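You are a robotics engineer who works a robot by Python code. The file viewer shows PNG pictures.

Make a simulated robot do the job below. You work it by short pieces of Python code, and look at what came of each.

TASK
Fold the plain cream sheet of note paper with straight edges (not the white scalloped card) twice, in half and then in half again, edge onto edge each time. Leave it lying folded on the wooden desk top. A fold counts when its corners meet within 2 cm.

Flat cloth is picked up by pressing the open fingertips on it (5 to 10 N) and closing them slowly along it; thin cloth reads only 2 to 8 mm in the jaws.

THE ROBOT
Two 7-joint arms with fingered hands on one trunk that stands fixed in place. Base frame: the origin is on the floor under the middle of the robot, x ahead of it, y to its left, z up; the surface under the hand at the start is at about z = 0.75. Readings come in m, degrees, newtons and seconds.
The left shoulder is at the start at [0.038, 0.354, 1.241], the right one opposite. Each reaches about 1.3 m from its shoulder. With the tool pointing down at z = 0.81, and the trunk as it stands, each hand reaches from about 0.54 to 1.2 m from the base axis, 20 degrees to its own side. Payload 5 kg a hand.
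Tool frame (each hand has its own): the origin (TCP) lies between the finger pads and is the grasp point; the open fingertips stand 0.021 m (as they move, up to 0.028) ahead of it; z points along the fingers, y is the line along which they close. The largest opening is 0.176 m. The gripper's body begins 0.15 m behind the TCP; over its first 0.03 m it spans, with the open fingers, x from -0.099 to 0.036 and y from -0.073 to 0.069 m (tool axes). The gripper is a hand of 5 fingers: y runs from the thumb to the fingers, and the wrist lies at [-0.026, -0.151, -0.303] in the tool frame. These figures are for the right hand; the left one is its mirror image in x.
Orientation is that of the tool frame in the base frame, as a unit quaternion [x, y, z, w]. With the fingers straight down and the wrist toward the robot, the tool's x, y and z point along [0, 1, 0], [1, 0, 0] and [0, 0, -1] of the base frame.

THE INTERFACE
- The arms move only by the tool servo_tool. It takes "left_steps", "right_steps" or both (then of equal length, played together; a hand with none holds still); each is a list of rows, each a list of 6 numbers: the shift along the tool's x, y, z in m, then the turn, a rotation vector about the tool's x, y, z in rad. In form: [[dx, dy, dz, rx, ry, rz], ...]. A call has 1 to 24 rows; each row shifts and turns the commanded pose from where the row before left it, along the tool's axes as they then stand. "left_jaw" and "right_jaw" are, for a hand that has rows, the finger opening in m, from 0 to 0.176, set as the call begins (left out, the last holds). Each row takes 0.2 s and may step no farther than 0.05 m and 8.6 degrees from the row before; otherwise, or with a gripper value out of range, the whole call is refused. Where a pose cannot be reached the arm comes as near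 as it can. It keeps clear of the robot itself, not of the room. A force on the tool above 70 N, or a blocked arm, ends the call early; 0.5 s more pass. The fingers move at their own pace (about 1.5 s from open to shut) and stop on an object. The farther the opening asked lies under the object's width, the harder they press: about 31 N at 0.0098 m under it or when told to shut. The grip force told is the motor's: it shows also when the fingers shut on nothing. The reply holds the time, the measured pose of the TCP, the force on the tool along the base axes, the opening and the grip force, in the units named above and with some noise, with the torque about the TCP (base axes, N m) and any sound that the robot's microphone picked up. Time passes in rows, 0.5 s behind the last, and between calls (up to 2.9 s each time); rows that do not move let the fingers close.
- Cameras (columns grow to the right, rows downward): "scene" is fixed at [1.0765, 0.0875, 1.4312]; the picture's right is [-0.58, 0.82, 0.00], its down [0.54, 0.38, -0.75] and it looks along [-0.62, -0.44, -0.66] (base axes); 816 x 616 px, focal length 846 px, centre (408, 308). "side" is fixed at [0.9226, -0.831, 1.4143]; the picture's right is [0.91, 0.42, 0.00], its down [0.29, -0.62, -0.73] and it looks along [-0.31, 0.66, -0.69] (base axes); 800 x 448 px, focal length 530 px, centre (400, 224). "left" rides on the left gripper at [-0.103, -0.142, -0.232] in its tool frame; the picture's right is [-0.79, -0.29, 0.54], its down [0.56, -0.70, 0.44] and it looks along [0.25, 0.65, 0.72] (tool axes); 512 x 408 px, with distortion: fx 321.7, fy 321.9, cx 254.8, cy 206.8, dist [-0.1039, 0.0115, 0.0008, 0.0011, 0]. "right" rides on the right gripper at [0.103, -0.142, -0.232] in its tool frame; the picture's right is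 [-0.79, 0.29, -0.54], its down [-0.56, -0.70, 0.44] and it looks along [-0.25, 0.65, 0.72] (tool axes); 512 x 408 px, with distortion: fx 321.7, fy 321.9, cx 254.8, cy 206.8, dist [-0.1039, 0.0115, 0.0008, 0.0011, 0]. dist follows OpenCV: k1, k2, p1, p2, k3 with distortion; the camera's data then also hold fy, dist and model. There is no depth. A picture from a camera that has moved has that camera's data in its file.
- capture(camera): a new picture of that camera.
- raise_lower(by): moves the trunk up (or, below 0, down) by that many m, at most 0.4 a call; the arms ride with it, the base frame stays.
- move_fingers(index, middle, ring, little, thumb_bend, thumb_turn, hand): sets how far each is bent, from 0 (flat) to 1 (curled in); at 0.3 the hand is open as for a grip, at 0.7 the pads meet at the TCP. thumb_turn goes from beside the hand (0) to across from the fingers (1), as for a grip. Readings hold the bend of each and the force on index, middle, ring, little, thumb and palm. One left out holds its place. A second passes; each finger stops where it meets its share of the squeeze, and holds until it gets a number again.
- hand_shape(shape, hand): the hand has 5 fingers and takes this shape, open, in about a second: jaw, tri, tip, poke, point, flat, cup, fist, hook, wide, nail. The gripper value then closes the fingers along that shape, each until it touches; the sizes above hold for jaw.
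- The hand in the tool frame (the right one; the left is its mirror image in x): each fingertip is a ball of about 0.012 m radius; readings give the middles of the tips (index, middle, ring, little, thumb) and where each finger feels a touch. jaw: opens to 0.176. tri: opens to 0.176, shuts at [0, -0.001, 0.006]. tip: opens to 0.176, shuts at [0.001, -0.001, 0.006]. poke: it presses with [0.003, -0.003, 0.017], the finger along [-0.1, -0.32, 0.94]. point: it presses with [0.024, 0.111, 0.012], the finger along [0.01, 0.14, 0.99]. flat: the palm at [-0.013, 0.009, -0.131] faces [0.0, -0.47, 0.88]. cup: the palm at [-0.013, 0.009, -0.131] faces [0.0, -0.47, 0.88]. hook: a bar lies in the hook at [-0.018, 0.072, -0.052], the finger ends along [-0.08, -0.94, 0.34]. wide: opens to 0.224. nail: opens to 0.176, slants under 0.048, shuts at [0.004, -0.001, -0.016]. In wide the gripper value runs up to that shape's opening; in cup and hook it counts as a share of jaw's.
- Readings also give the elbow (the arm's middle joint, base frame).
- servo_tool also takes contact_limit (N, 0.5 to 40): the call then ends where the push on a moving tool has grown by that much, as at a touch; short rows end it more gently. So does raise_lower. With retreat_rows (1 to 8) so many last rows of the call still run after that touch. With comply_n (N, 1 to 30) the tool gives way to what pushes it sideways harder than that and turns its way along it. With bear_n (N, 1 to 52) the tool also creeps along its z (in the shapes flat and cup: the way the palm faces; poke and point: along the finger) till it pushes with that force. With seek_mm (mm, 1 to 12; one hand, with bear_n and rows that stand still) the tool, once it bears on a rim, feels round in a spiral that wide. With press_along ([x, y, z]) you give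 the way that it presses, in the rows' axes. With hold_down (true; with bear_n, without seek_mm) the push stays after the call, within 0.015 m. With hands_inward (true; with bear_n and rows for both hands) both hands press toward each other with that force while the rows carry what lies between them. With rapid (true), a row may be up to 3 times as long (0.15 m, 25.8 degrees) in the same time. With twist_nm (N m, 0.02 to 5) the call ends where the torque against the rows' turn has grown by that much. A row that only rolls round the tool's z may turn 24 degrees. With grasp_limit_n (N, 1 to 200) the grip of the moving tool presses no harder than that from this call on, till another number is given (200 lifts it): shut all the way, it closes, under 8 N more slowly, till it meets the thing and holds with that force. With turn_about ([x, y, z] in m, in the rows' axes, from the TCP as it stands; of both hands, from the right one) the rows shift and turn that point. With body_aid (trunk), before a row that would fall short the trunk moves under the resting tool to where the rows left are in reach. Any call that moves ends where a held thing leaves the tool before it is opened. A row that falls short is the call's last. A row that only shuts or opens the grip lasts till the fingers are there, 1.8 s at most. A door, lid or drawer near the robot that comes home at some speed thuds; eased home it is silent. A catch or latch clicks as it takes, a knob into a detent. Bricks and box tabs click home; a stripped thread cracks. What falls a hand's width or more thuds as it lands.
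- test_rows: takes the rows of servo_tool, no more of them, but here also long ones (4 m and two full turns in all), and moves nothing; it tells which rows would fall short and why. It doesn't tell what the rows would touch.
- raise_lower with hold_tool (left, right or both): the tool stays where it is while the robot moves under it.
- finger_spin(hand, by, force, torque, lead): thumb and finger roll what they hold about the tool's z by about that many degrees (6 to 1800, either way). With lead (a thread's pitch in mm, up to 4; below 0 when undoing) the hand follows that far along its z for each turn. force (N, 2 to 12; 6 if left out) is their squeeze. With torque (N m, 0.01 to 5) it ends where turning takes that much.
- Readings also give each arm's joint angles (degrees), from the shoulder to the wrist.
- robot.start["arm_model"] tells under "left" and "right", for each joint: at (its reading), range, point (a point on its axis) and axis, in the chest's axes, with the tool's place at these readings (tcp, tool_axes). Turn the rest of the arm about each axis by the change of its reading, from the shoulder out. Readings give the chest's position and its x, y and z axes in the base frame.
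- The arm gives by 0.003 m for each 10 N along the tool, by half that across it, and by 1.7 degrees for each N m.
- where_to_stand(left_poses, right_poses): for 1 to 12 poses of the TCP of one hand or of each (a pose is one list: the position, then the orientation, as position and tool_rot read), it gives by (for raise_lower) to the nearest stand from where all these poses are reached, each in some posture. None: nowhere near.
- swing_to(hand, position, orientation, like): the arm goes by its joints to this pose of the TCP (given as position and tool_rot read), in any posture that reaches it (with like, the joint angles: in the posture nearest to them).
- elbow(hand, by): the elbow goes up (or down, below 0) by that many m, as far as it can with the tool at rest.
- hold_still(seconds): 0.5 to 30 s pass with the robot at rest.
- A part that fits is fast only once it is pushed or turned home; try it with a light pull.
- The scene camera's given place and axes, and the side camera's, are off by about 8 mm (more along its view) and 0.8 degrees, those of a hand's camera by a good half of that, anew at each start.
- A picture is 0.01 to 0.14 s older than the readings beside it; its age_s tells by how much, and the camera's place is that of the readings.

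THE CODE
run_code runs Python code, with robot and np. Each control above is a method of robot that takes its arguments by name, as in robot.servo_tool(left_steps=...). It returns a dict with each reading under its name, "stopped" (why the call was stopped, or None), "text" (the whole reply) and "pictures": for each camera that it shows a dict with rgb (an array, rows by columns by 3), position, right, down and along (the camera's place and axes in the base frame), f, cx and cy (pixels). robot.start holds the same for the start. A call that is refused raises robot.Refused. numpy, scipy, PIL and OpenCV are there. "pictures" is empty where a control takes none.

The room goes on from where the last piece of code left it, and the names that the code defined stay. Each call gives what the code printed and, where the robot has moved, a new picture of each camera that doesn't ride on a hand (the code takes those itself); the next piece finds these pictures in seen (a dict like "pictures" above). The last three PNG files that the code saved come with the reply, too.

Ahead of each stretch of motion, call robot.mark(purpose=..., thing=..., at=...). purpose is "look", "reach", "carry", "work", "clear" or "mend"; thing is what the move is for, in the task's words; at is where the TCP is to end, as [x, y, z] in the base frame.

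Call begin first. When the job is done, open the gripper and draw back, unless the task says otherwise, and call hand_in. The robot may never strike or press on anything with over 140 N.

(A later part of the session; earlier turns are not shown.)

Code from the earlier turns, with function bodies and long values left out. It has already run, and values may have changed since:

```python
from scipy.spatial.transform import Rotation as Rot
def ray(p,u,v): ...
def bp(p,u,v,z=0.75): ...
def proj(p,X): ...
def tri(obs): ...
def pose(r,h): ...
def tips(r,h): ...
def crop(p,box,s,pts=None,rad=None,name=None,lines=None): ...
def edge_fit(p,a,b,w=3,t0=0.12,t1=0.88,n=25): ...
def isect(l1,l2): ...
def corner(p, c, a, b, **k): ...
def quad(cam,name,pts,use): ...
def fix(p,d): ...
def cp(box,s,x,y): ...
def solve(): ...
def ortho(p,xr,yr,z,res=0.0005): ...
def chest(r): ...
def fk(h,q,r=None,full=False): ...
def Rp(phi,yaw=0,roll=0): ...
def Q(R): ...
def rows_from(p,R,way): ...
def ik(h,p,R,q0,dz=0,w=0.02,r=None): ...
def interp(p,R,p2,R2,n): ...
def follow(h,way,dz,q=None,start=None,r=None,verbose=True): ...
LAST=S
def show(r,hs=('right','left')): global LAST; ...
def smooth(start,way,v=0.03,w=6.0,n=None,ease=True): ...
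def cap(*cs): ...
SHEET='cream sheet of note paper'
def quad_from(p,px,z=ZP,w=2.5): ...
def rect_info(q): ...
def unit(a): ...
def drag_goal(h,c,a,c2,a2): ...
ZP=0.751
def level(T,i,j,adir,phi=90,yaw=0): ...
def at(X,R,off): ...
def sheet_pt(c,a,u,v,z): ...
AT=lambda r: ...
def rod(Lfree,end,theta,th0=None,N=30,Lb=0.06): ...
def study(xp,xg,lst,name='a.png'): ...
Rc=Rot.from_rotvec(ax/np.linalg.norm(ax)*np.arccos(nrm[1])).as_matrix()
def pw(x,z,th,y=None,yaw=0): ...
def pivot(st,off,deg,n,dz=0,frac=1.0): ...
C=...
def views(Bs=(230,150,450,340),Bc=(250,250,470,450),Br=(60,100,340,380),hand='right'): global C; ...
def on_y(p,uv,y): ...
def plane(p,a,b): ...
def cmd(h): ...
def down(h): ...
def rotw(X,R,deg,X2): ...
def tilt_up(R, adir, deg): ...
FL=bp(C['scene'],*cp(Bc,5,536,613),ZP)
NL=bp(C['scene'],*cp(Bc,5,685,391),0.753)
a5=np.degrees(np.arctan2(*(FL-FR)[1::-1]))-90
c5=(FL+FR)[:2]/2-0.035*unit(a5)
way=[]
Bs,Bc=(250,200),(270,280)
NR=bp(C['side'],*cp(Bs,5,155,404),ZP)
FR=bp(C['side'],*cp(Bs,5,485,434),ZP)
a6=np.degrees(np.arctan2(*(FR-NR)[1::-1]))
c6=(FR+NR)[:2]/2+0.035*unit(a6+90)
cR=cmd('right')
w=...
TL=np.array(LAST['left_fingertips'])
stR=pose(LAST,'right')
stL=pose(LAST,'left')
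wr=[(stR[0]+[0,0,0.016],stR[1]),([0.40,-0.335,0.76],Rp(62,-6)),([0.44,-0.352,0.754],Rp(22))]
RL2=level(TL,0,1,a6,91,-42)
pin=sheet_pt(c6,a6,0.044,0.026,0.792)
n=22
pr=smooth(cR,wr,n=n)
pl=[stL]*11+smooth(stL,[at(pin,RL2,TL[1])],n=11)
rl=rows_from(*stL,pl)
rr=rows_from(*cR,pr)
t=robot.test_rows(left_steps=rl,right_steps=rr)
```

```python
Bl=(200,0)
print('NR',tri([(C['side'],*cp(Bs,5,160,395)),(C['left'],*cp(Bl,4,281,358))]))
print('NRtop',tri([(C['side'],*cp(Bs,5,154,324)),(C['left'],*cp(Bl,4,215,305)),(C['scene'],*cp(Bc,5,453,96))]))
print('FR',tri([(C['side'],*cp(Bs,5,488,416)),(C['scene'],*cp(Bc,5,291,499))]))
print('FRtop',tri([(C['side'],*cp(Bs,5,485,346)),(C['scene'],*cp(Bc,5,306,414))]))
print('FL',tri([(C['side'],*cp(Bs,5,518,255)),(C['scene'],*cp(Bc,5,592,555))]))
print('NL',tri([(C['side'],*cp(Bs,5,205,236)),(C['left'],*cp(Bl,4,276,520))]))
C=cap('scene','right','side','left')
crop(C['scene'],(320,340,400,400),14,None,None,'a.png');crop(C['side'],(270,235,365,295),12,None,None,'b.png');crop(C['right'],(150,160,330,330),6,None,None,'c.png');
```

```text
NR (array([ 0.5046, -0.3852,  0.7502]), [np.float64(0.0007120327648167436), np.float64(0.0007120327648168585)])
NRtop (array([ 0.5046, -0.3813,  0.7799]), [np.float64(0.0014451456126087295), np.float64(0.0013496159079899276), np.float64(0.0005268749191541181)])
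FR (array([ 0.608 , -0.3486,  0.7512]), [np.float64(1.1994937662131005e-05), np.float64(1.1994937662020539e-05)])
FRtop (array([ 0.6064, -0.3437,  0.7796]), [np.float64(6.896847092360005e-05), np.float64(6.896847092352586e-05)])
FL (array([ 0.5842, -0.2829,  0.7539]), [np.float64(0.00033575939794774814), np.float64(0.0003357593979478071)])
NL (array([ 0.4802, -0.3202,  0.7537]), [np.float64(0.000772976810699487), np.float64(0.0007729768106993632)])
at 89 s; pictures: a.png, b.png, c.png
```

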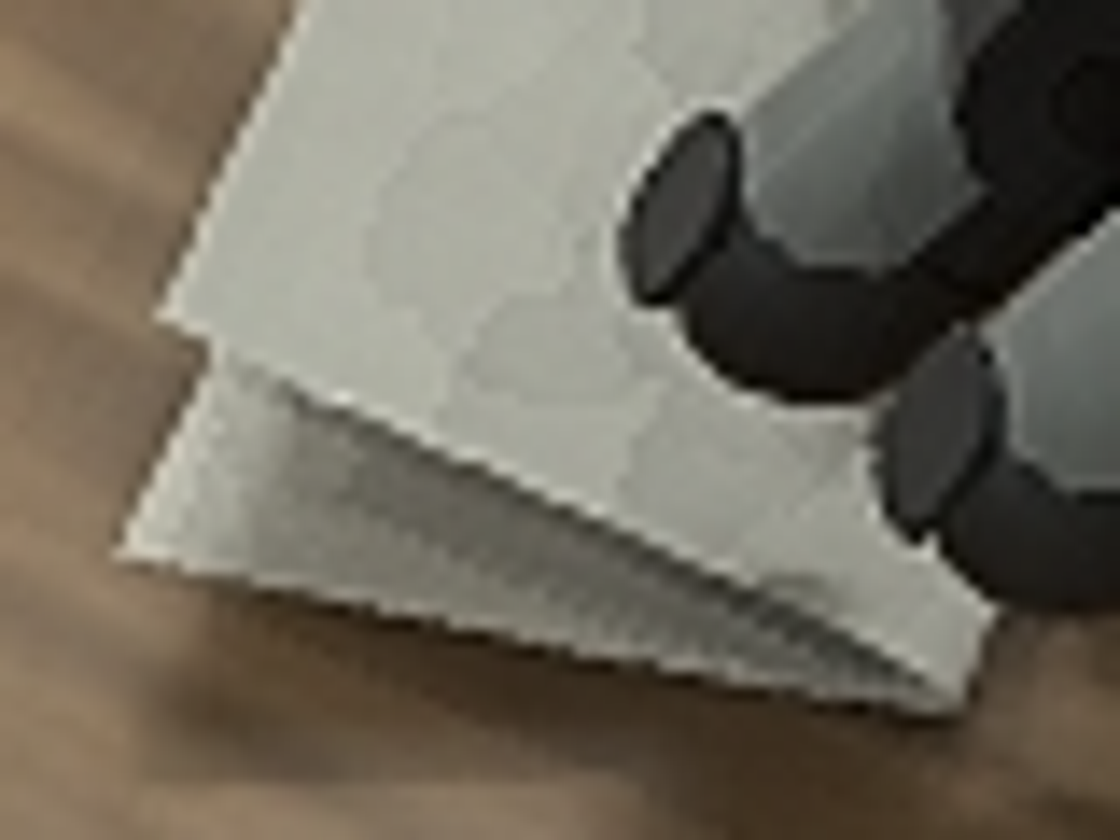

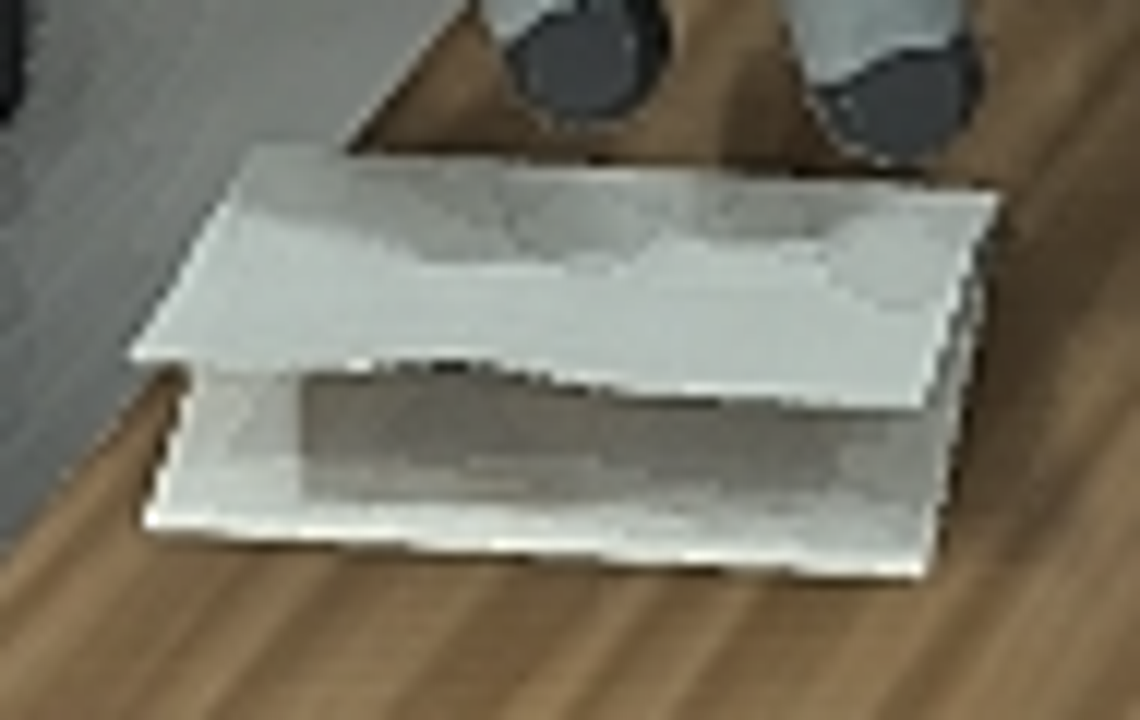

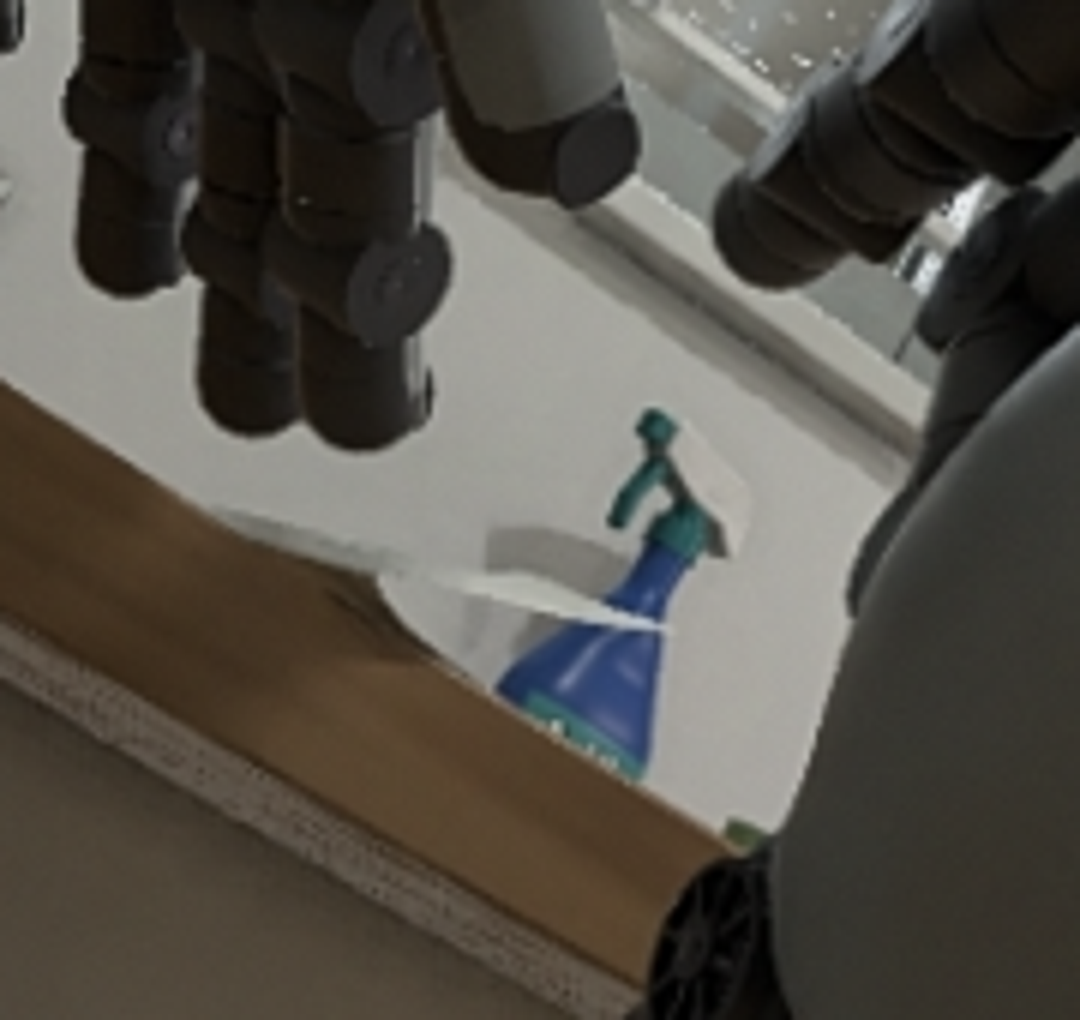

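```python
a7=19.6;c7=np.array([0.5322,-0.3016])+0.035*unit(a7-90)
TL=np.array(LAST['left_fingertips']);stL=pose(LAST,'left')
RL2=level(TL,0,1,a7,93,-42)
pin=sheet_pt(c7,a7,0.045,0.029,0.7635)
way=smooth(stL,[at(pin+[0,0,0.012],RL2,TL[1]),at(pin,RL2,TL[1])],n=6)
robot.mark(purpose='work',thing=SHEET,at=[float(v) for v in way[-1][0]])
r=show(robot.servo_tool(left_steps=rows_from(*stL,way)),['left'])
r=show(robot.servo_tool(left_steps=[[0]*6]*8,bear_n=18,press_along=down('left')),['left']);print(r['left_ft_torque'])
views(Bs=(250,200,410,330),Bc=(270,280,440,420),Br=(130,140,350,340))
```

```text
t 91.0 stopped None
left [ 0.4403 -0.1678  0.7243] z [ 0.125  0.091 -0.988] y [ 0.691 -0.723  0.021] F [-0.9, -0.8, 0.8] w 0.0 g 0.1 ff [0.0, 0.0, 0.1, 0.0, 0.1, 0.0]
   tips [[0.5361, -0.3069, 0.7651], [0.5782, -0.2919, 0.7653], [0.5934, -0.2563, 0.7783], [0.5899, -0.2009, 0.7994], [0.4486, -0.2944, 0.7958]] bend [0.0, 0.0, 0.0, 0.01, 0.7, 0.0] q [25.0, 8.0, -80.2, 103.1, -4.4, -72.7, 36.6]
["left joints allow a turn about the tool's z of: [150.0, -70.0]"]
t 93.4 stopped None
left [ 0.4428 -0.1714  0.7054] z [ 0.166  0.037 -0.986] y [ 0.688 -0.72   0.089] F [0.6, -0.2, 11.6] w 0.0 g 0.1 ff [0.1, 0.4, 0.0, 0.0, 0.0, 0.0]
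   tips [[0.5372, -0.3091, 0.7605], [0.5792, -0.2949, 0.7602], [0.5934, -0.2568, 0.7704], [0.5891, -0.2004, 0.7884], [0.4479, -0.2939, 0.784]] bend [0.0, 0.0, 0.0, 0.01, 0.7, 0.0] q [23.1, 9.4, -80.6, 102.0, -9.0, -66.8, 38.8]
["left joints allow a turn about the tool's z of: [140.0, -70.0]"]
[-1.52, -1.55, 0.07]
at 96 s; pictures: scene, side, a.png, b.png, c.png
```

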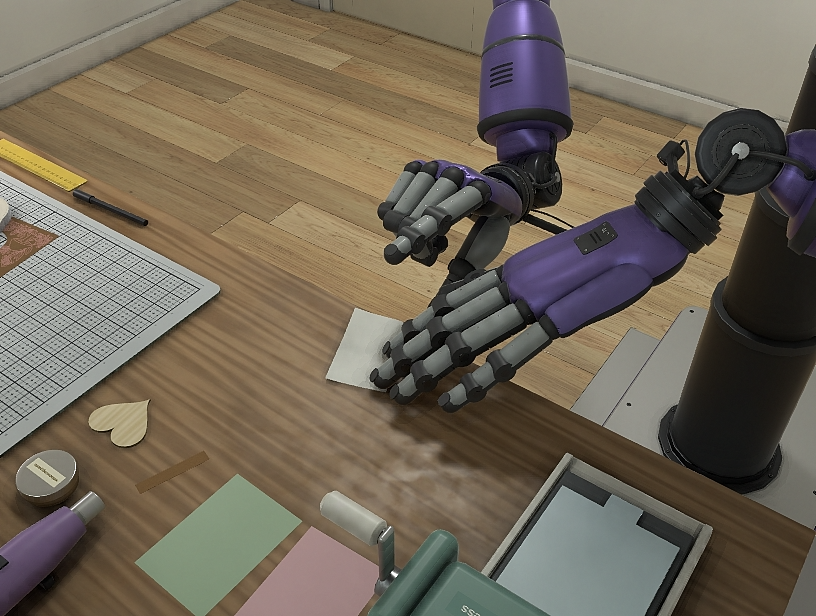

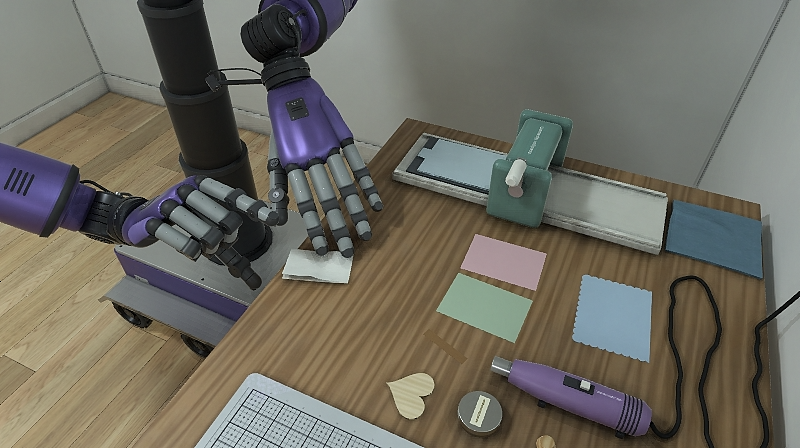

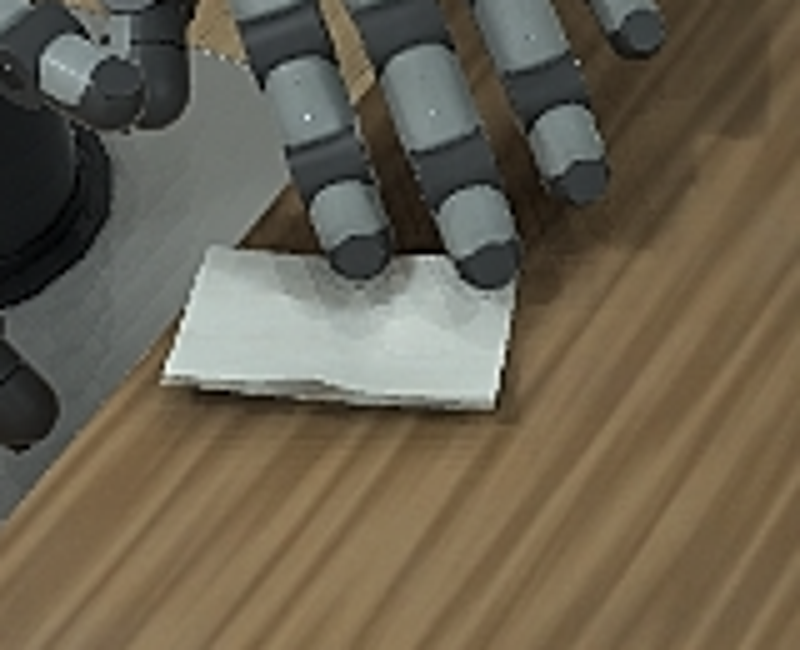

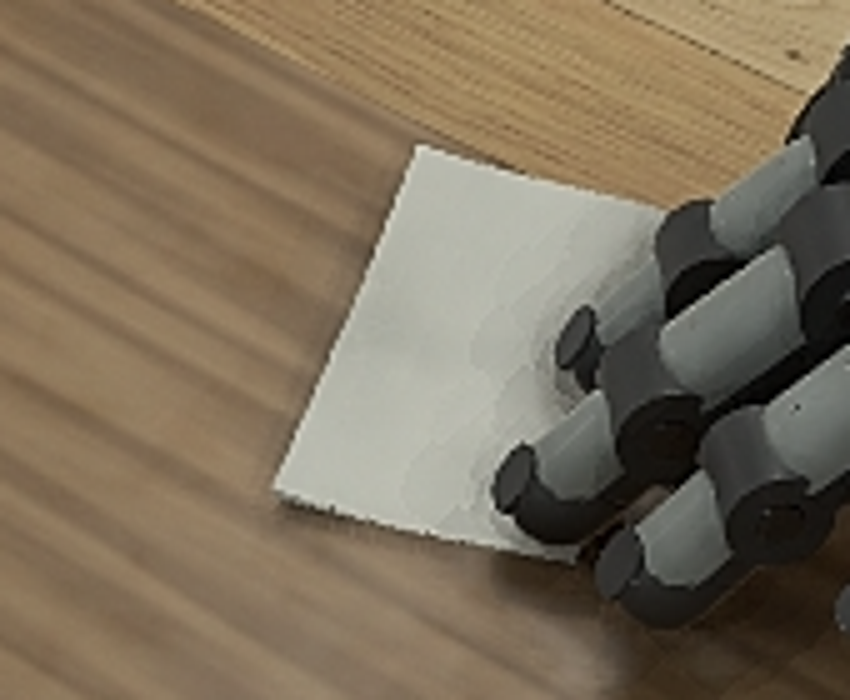

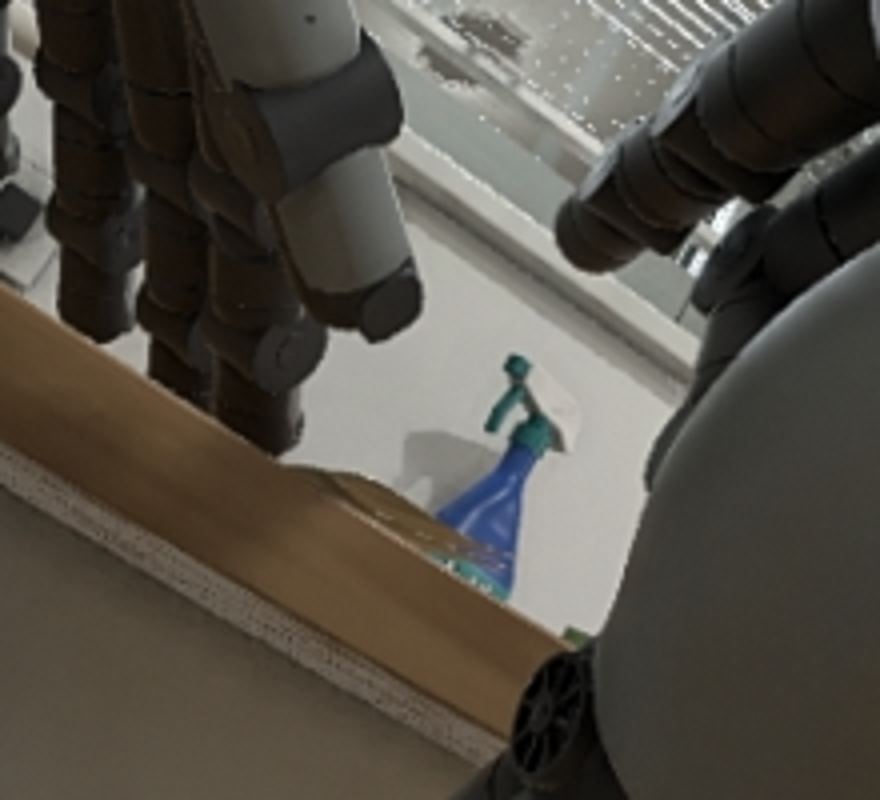

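```python
FR,e=tri([(C['side'],*cp(Bs,5,495,408)),(C['scene'],*cp(Bc,5,274,489))]);NR,e=tri([(C['side'],*cp(Bs,5,162,381)),(C['scene'],*cp(Bc,5,418,145))]);print(FR,NR)
a7=np.degrees(np.arctan2(*(FR-NR)[1::-1]));c7=(FR+NR)[:2]/2+0.035*unit(a7+90);print(c7,a7)
cL=cmd('left');n=12;way=[]
for t in np.arange(1,n+1)/n:
    s=0.5*t+0.5*t*t*(3-2*t)
    T=Rot.from_euler('z',(-1-a7)*s,degrees=True).as_matrix();c=c7+(np.array([0.514,-0.348])-c7)*s
    way.append((T@(cL[0]-np.array([*c7,0]))+np.array([*c,0]),T@cL[1]))
rl=rows_from(*cL,way);t=robot.test_rows(left_steps=rl);print(t['text'])
robot.mark(purpose='carry',thing=SHEET,at=[float(v) for v in way[-1][0]])
if 'every row is in reach' in t['text']:
    r=show(robot.servo_tool(left_steps=rl,bear_n=7,press_along=down('left')));print(r['left_ft_torque'])
    views(Bs=(240,200,400,330),Bc=(280,270,450,410),Br=(130,140,350,340))
```

```text
[ 0.6118 -0.3495  0.7576] [ 0.5108 -0.3887  0.7645]
[ 0.5487 -0.3365] 21.17719440139958
left cmd-meas [-0.0036  0.0054 -0.004 ] [ 4.36  3.65 -0.02] fit 0.001
every row is in reach
left fingertips at the last pose, as now bent (base frame): [[0.515, -0.316, 0.74], [0.559, -0.318, 0.738], [0.587, -0.29, 0.751], [0.604, -0.238, 0.774], [0.438, -0.271, 0.769]]
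t 101.8 stopped None
right [ 0.4394 -0.3517  0.7547] z [ 0.93  -0.002 -0.368] y [0.368 0.005 0.93 ] F [0.4, 0.2, -0.6] w 0.1643 g 0.1 ff [0.0, 0.0, 0.0, 0.0, 0.0, 0.0]
   tips [[0.4803, -0.3495, 0.845], [0.3618, -0.3676, 0.7791], [0.3446, -0.3941, 0.7801], [0.3331, -0.4155, 0.78], [0.4056, -0.3517, 0.6592]] bend [0.31, 0.93, 0.95, 0.96, 0.26, 0.98] q [-30.9, 27.9, -29.8, 92.1, -135.2, -64.1, 149.3]
left [ 0.4804 -0.1544  0.7132] z [ 0.176  0.002 -0.984] y [ 0.369 -0.927  0.064] F [0.4, 1.4, 8.0] w 0.1679 g 0.0 ff [0.0, 0.3, 0.1, 0.0, 0.1, 0.1]
   tips [[0.5162, -0.3179, 0.7626], [0.5593, -0.3194, 0.7615], [0.5876, -0.2918, 0.7751], [0.6046, -0.2384, 0.7948], [0.4387, -0.2722, 0.7879]] bend [0.0, 0.0, 0.0, 0.01, 0.7, 0.0] q [33.9, 15.1, -82.7, 101.5, 13.6, -53.9, 17.5]
["left joints allow a turn about the tool's z of: [140.0, -100.0]"]
[-1.23, -0.55, 0.21]
at 104 s; pictures: scene, side, a.png, b.png, c.png
```

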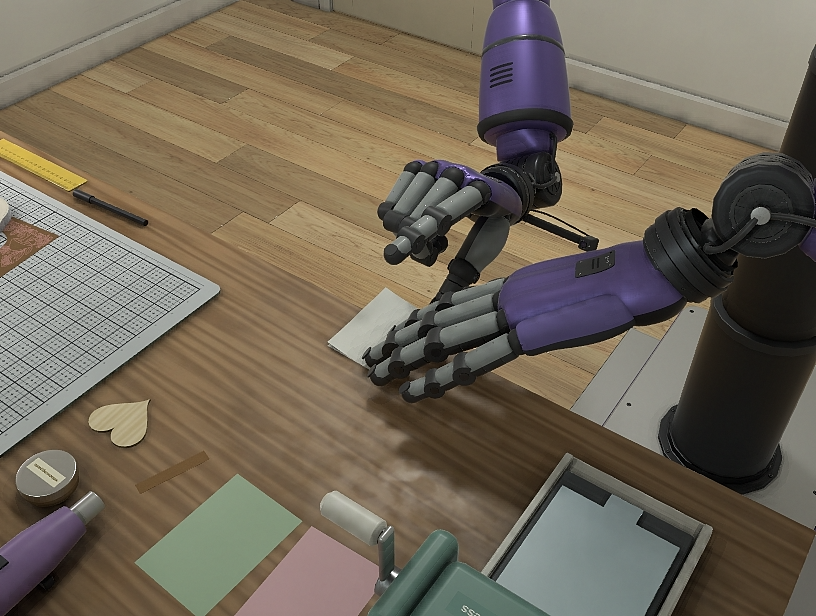

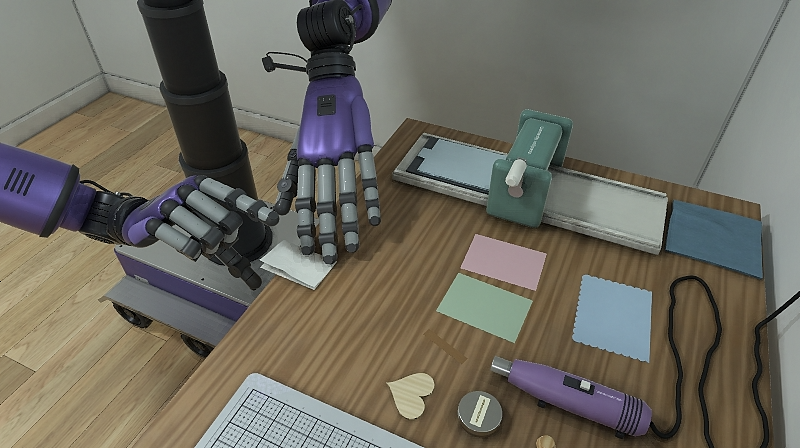

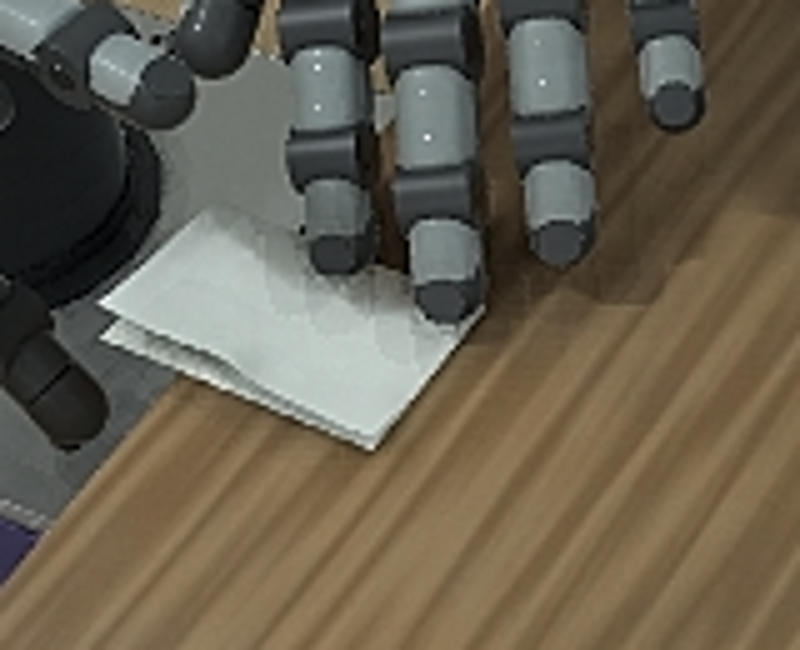

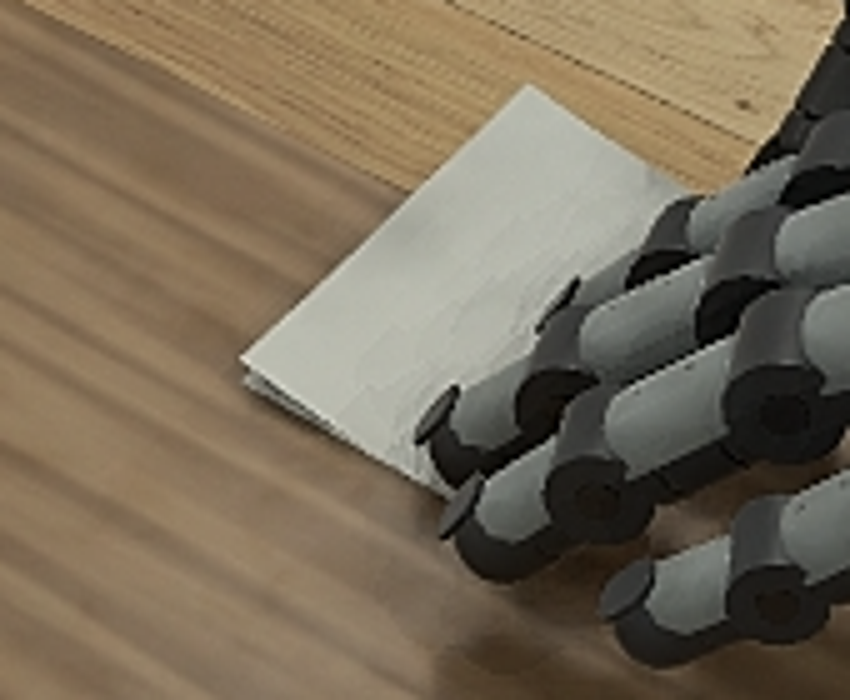

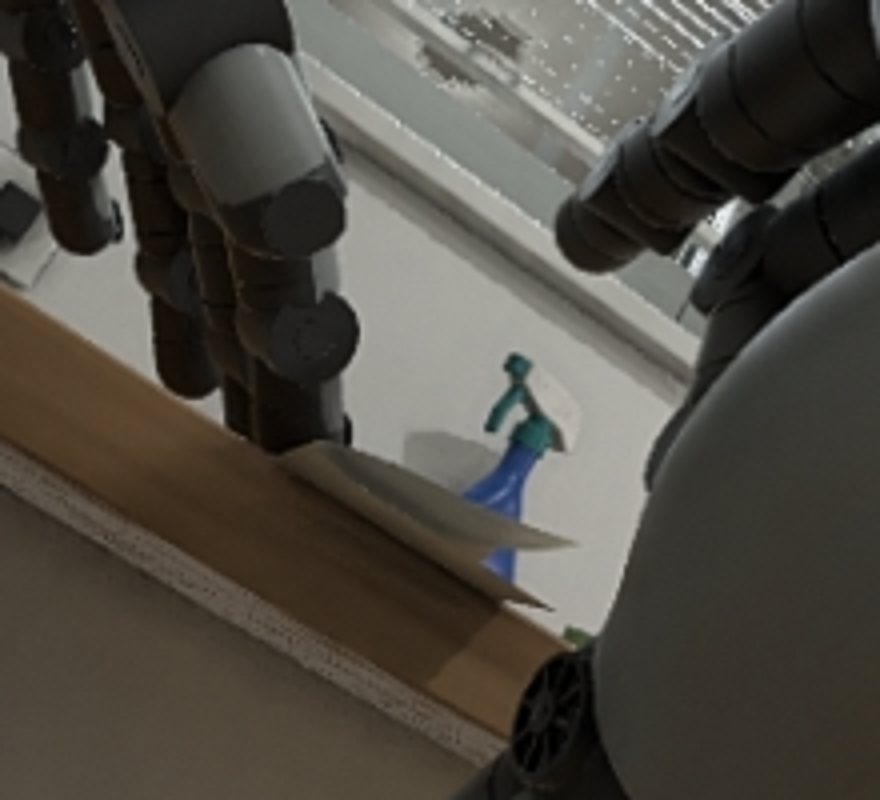

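```python
Bs,Bc,Br=(240,200),(280,270),(130,140)
print('NR',tri([(C['side'],*cp(Bs,5,98,340)),(C['right'],*cp(Br,4,555,611))]))
print('NRtop',tri([(C['side'],*cp(Bs,5,98,304)),(C['right'],*cp(Br,4,580,544)),(C['scene'],*cp(Bc,5,530,84))]))
print('NL',tri([(C['side'],*cp(Bs,5,212,203)),(C['right'],*cp(Br,4,325,441))]))
print('FR',tri([(C['side'],*cp(Bs,5,374,451)),(C['scene'],*cp(Bc,5,243,383))]))
print('FRtop',tri([(C['side'],*cp(Bs,5,374,441)),(C['scene'],*cp(Bc,5,239,360))]))
print('FL',bp(C['side'],*cp(Bs,5,485,311),ZP))
```

```text
NR (array([ 0.4574, -0.379 ,  0.7503]), [np.float64(0.0008837935525165751), np.float64(0.0008837935525166934)])
NRtop (array([ 0.4599, -0.378 ,  0.7682]), [np.float64(0.0005983687074960253), np.float64(0.0010788979963963776), np.float64(0.0012346695997641928)])
NL (array([ 0.4582, -0.3115,  0.7545]), [np.float64(0.0010262562278035051), np.float64(0.0010262562278035826)])
FR (array([ 0.5662, -0.3825,  0.75  ]), [np.float64(0.0001564397882880013), np.float64(0.00015643978828786578)])
FRtop (array([ 0.5669, -0.3831,  0.7568]), [np.float64(0.0008559526947950655), np.float64(0.0008559526947951525)])
FL [ 0.5692 -0.3151  0.751 ]
at 104 s; pictures: none, as the robot has not moved
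```

```python
GP=np.array([0.0015,-0.002,0.007]);YAW=-1.8
st=pose(LAST,'right');g=at([0.4738,-0.3455,0.7555],Rp(26,YAW)@Rc,GP)
robot.mark(purpose='reach',thing=SHEET,at=[float(v) for v in g[0]])
r=show(robot.servo_tool(right_steps=rows_from(*st,smooth(st,[g],n=6)),right_jaw=0.036),['right'])
r=show(robot.servo_tool(right_steps=[[0]*6]*3,right_jaw=0.0,grasp_limit_n=12));print(r['right_fingertips'],r.get('right_touch'))
views(Bs=(240,200,400,330),Bc=(280,270,450,410),Br=(130,140,350,340))
```

```text
t 106.6 stopped None
right [ 0.4672 -0.3483  0.7604] z [ 0.934 -0.033 -0.356] y [ 0.349 -0.123  0.929] F [-0.4, 0.5, -0.4] w 0.0684 g 0.1 ff [0.1, 0.0, 0.1, 0.0, 0.1, 0.0]
   tips [[0.4881, -0.3521, 0.7936], [0.3865, -0.3608, 0.7828], [0.369, -0.3858, 0.78], [0.356, -0.4061, 0.7775], [0.4509, -0.3412, 0.7058]] bend [0.58, 0.93, 0.95, 0.96, 0.5, 1.0] q [-28.8, 23.7, -28.8, 91.5, -132.2, -64.1, 150.8]
["right joints allow a turn about the tool's z of: [60.0, -150.0]"]
t 110.2 stopped None
right [ 0.4684 -0.3462  0.7586] z [ 0.933 -0.038 -0.358] y [ 0.351 -0.122  0.928] F [-1.0, -0.5, 0.1] w 0.0003 g 12.3 ff [0.1, 0.0, 0.0, 0.0, 0.0, 0.0]
   tips [[0.4776, -0.3442, 0.7633], [0.371, -0.3573, 0.7871], [0.3549, -0.3833, 0.7843], [0.3461, -0.4033, 0.7856], [0.467, -0.3443, 0.7391]] bend [0.68, 1.0, 1.0, 1.0, 0.7, 1.0] q [-28.7, 23.6, -28.9, 91.4, -132.3, -64.2, 150.7]
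left [ 0.4802 -0.1544  0.713 ] z [ 0.175  0.006 -0.984] y [ 0.367 -0.928  0.06 ] F [1.1, 0.5, 7.7] w 0.1679 g 0.1 ff [0.1, 0.4, 0.1, 0.0, 0.1, 0.0]
   tips [[0.5158, -0.3182, 0.7617], [0.5602, -0.3193, 0.7606], [0.5872, -0.2922, 0.7743], [0.6053, -0.2395, 0.795], [0.4384, -0.2725, 0.7873]] bend [0.0, 0.0, 0.0, 0.01, 0.7, 0.0] q [34.0, 15.1, -82.8, 101.3, 14.0, -53.8, 17.2]
["right joints allow a turn about the tool's z of: [60.0, -150.0]"]
[[0.0032, 0.0073, 0.0068], [-0.0158, -0.0064, -0.1007], [-0.0431, -0.0115, -0.1137], [-0.0635, -0.0109, -0.1216], [-0.0002, -0.0188, 0.0056]] None
at 113 s; pictures: scene, side, a.png, b.png, c.png
```

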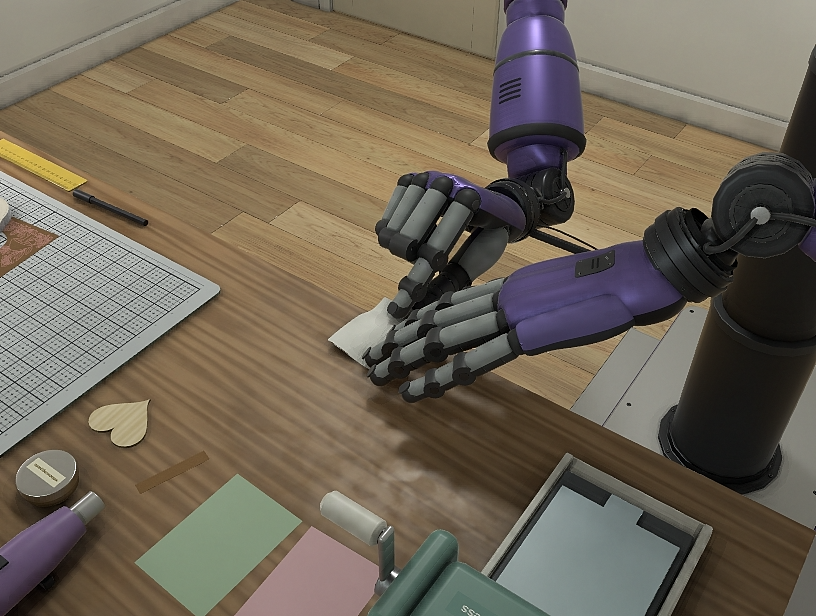

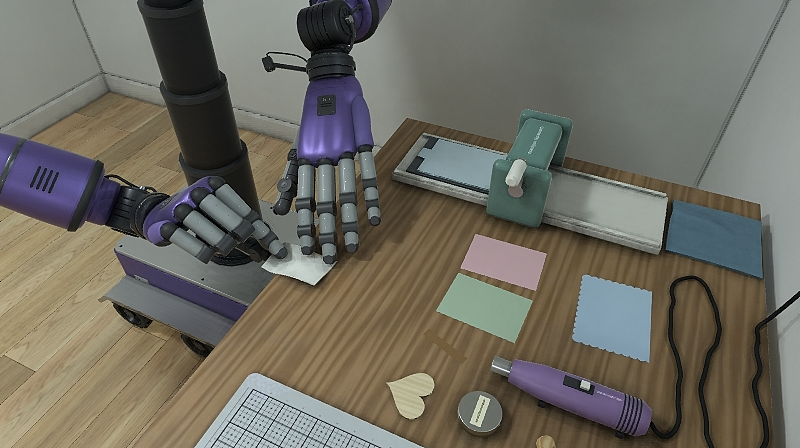

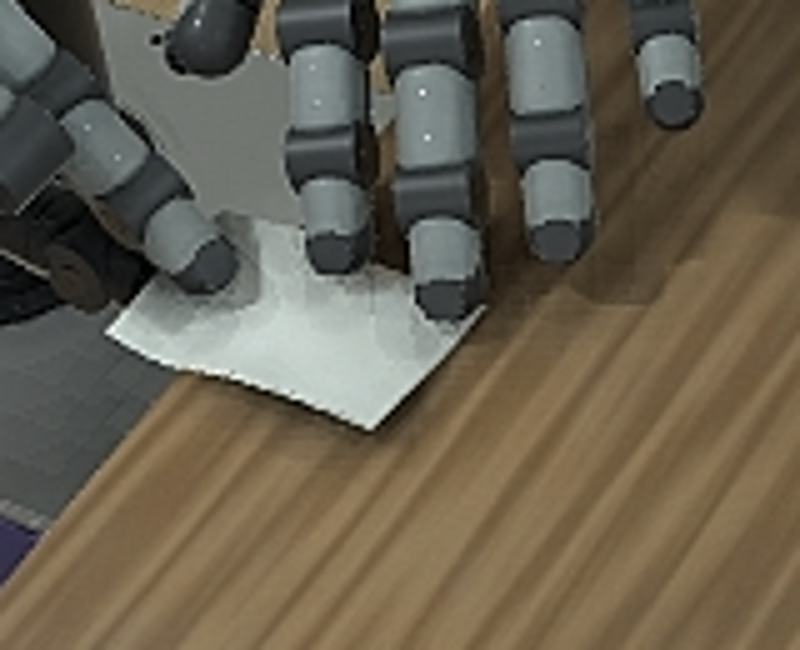

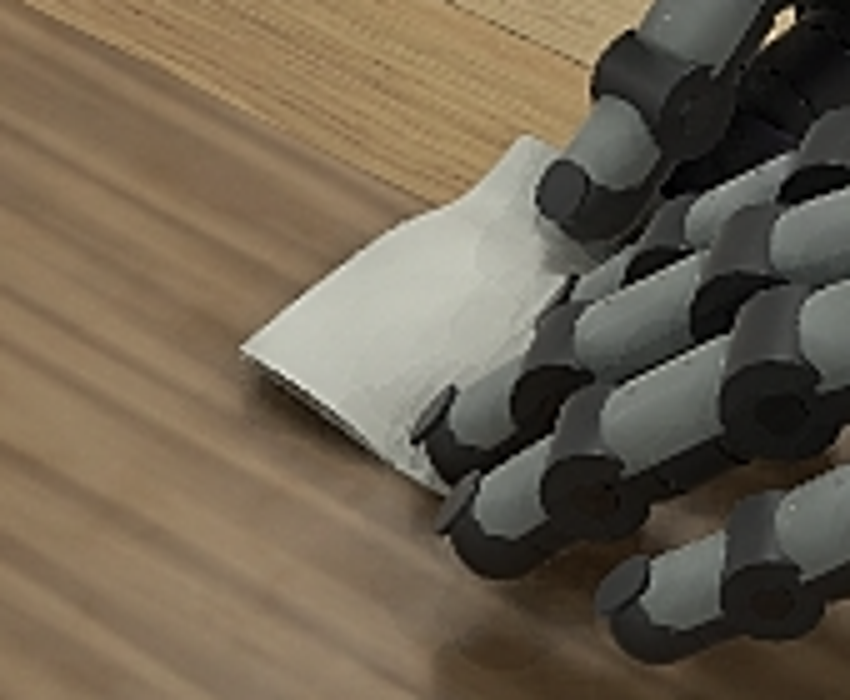

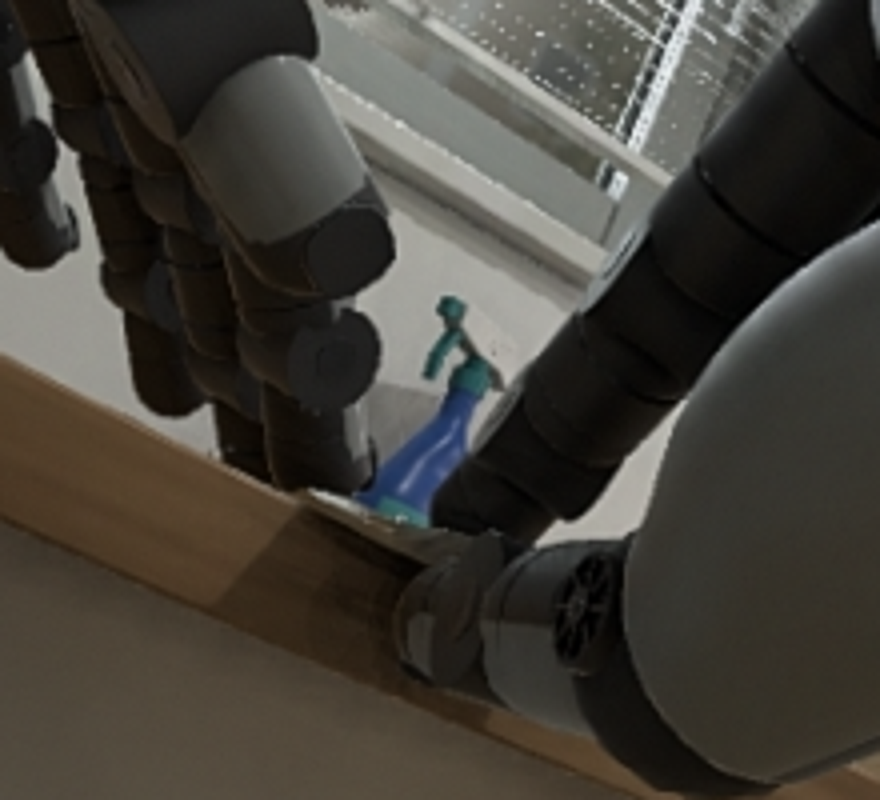

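```python
TR=np.array(LAST['right_fingertips']);TL=np.array(LAST['left_fingertips'])
nrm=(TR[0]-TR[4])/np.linalg.norm(TR[0]-TR[4]);GP=TR[4]+nrm*0.0135
ax=np.cross(nrm,[0,1,0]);Rc=Rot.from_rotvec(ax/np.linalg.norm(ax)*np.arccos(nrm[1])).as_matrix()
stR=pose(LAST,'right');stL=pose(LAST,'left');cL=cmd('left');g0=stR[0]+stR[1]@GP;print(g0)
def pw2(dx,dz,th): return at([g0[0]+dx,g0[1]-0.031*dx,0.7515+dz],Rp(th,YAW)@Rc,GP)
wr=[pw2(0.0018,0.009,34),pw2(0.006,0.018,50),pw2(0.0132,0.030,74),pw2(0.025,0.041,100)]
n=16;pl=[]
X=cL[0]+cL[1]@TL[1]
for t in np.arange(1,n+1)/n:
    s1=min(1,t/0.25);s1=s1*s1*(3-2*s1);s2=min(1,max(0,(t-0.12)/0.6));s2=s2*s2*(3-2*s2)
    R=Rot.from_euler('z',-26*s2,degrees=True).as_matrix()@tilt_up(cL[1],178,6*s1)
    pl.append(at(X+[0,0,0.003*s1],R,TL[1]))
rl=rows_from(*cL,pl);pr=smooth(stR,wr,n=n);rr=rows_from(*stR,pr)
t=robot.test_rows(left_steps=rl,right_steps=rr);print(t['text'])
print(robot.test_rows(right_steps=rows_from(*stR,wr+[pw2(0.049,0.047,120),pw2(0.072,0.041,136)]))['text'])
robot.mark(purpose='work',thing=SHEET,at=[float(v) for v in wr[-1][0]])
if 'every row is in reach' in t['text']:
    r=show(robot.servo_tool(left_steps=rl,right_steps=rr));print(r['right_fingertips'])
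    views(Bs=(240,190,400,320),Bc=(280,270,450,410),Br=(130,160,350,360))
```

```text
left cmd-meas [-0.0015  0.0037 -0.0026] [ 2.6   1.29 -0.26] fit 0.0011
[ 0.4724 -0.3442  0.7515]
every row is in reach
left fingertips at the last pose, as now bent (base frame): [[0.521, -0.297, 0.759], [0.558, -0.318, 0.752], [0.597, -0.307, 0.763], [0.638, -0.269, 0.784], [0.474, -0.225, 0.796]]
right fingertips at the last pose, as now bent (base frame): [[0.51, -0.346, 0.79], [0.51, -0.363, 0.9], [0.504, -0.391, 0.914], [0.5, -0.411, 0.924], [0.484, -0.346, 0.795]]
every row is in reach
right fingertips at the last pose, as now bent (base frame): [[0.553, -0.348, 0.784], [0.618, -0.366, 0.872], [0.621, -0.394, 0.887], [0.623, -0.415, 0.896], [0.535, -0.348, 0.803]]
t 121.1 stopped None
right [ 0.5028 -0.3468  0.7978] z [-0.13  -0.001 -0.991] y [ 0.979 -0.16  -0.128] F [-0.6, -0.1, 0.7] w 0.0003 g 12.2 ff [0.1, 0.0, 0.0, 0.1, 0.0, 0.1]
   tips [[0.5096, -0.3448, 0.7901], [0.5104, -0.3604, 0.9002], [0.5041, -0.3887, 0.9136], [0.4996, -0.4091, 0.9241], [0.4842, -0.3451, 0.7946]] bend [0.68, 1.0, 1.0, 1.0, 0.7, 1.0] q [-6.2, 31.2, -20.6, 129.8, 5.8, -87.2, 42.1]
left [ 0.5579 -0.1312  0.7248] z [ 0.067 -0.017 -0.998] y [-0.076 -0.997  0.011] F [-0.5, 2.0, 5.4] w 0.1679 g 0.1 ff [0.0, 0.2, 0.0, 0.0, 0.1, 0.0]
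   tips [[0.5219, -0.2965, 0.7678], [0.5598, -0.3169, 0.762], [0.5983, -0.3052, 0.7728], [0.6403, -0.2673, 0.7927], [0.4754, -0.223, 0.802]] bend [0.0, 0.0, 0.0, 0.01, 0.7, 0.0] q [51.5, 14.7, -87.4, 86.1, 65.1, -44.3, -28.4]
["left joints allow a turn about the tool's z of: [100.0, -120.0]", "right joints allow a turn about the tool's z of: [80.0, -250.0]"]
[[0.0032, 0.0073, 0.0068], [-0.0144, -0.0036, -0.1025], [-0.0437, -0.0069, -0.1149], [-0.0647, -0.0094, -0.1248], [-0.0012, -0.0181, 0.0056]]
at 123 s; pictures: scene, side, a.png, b.png, c.png
```

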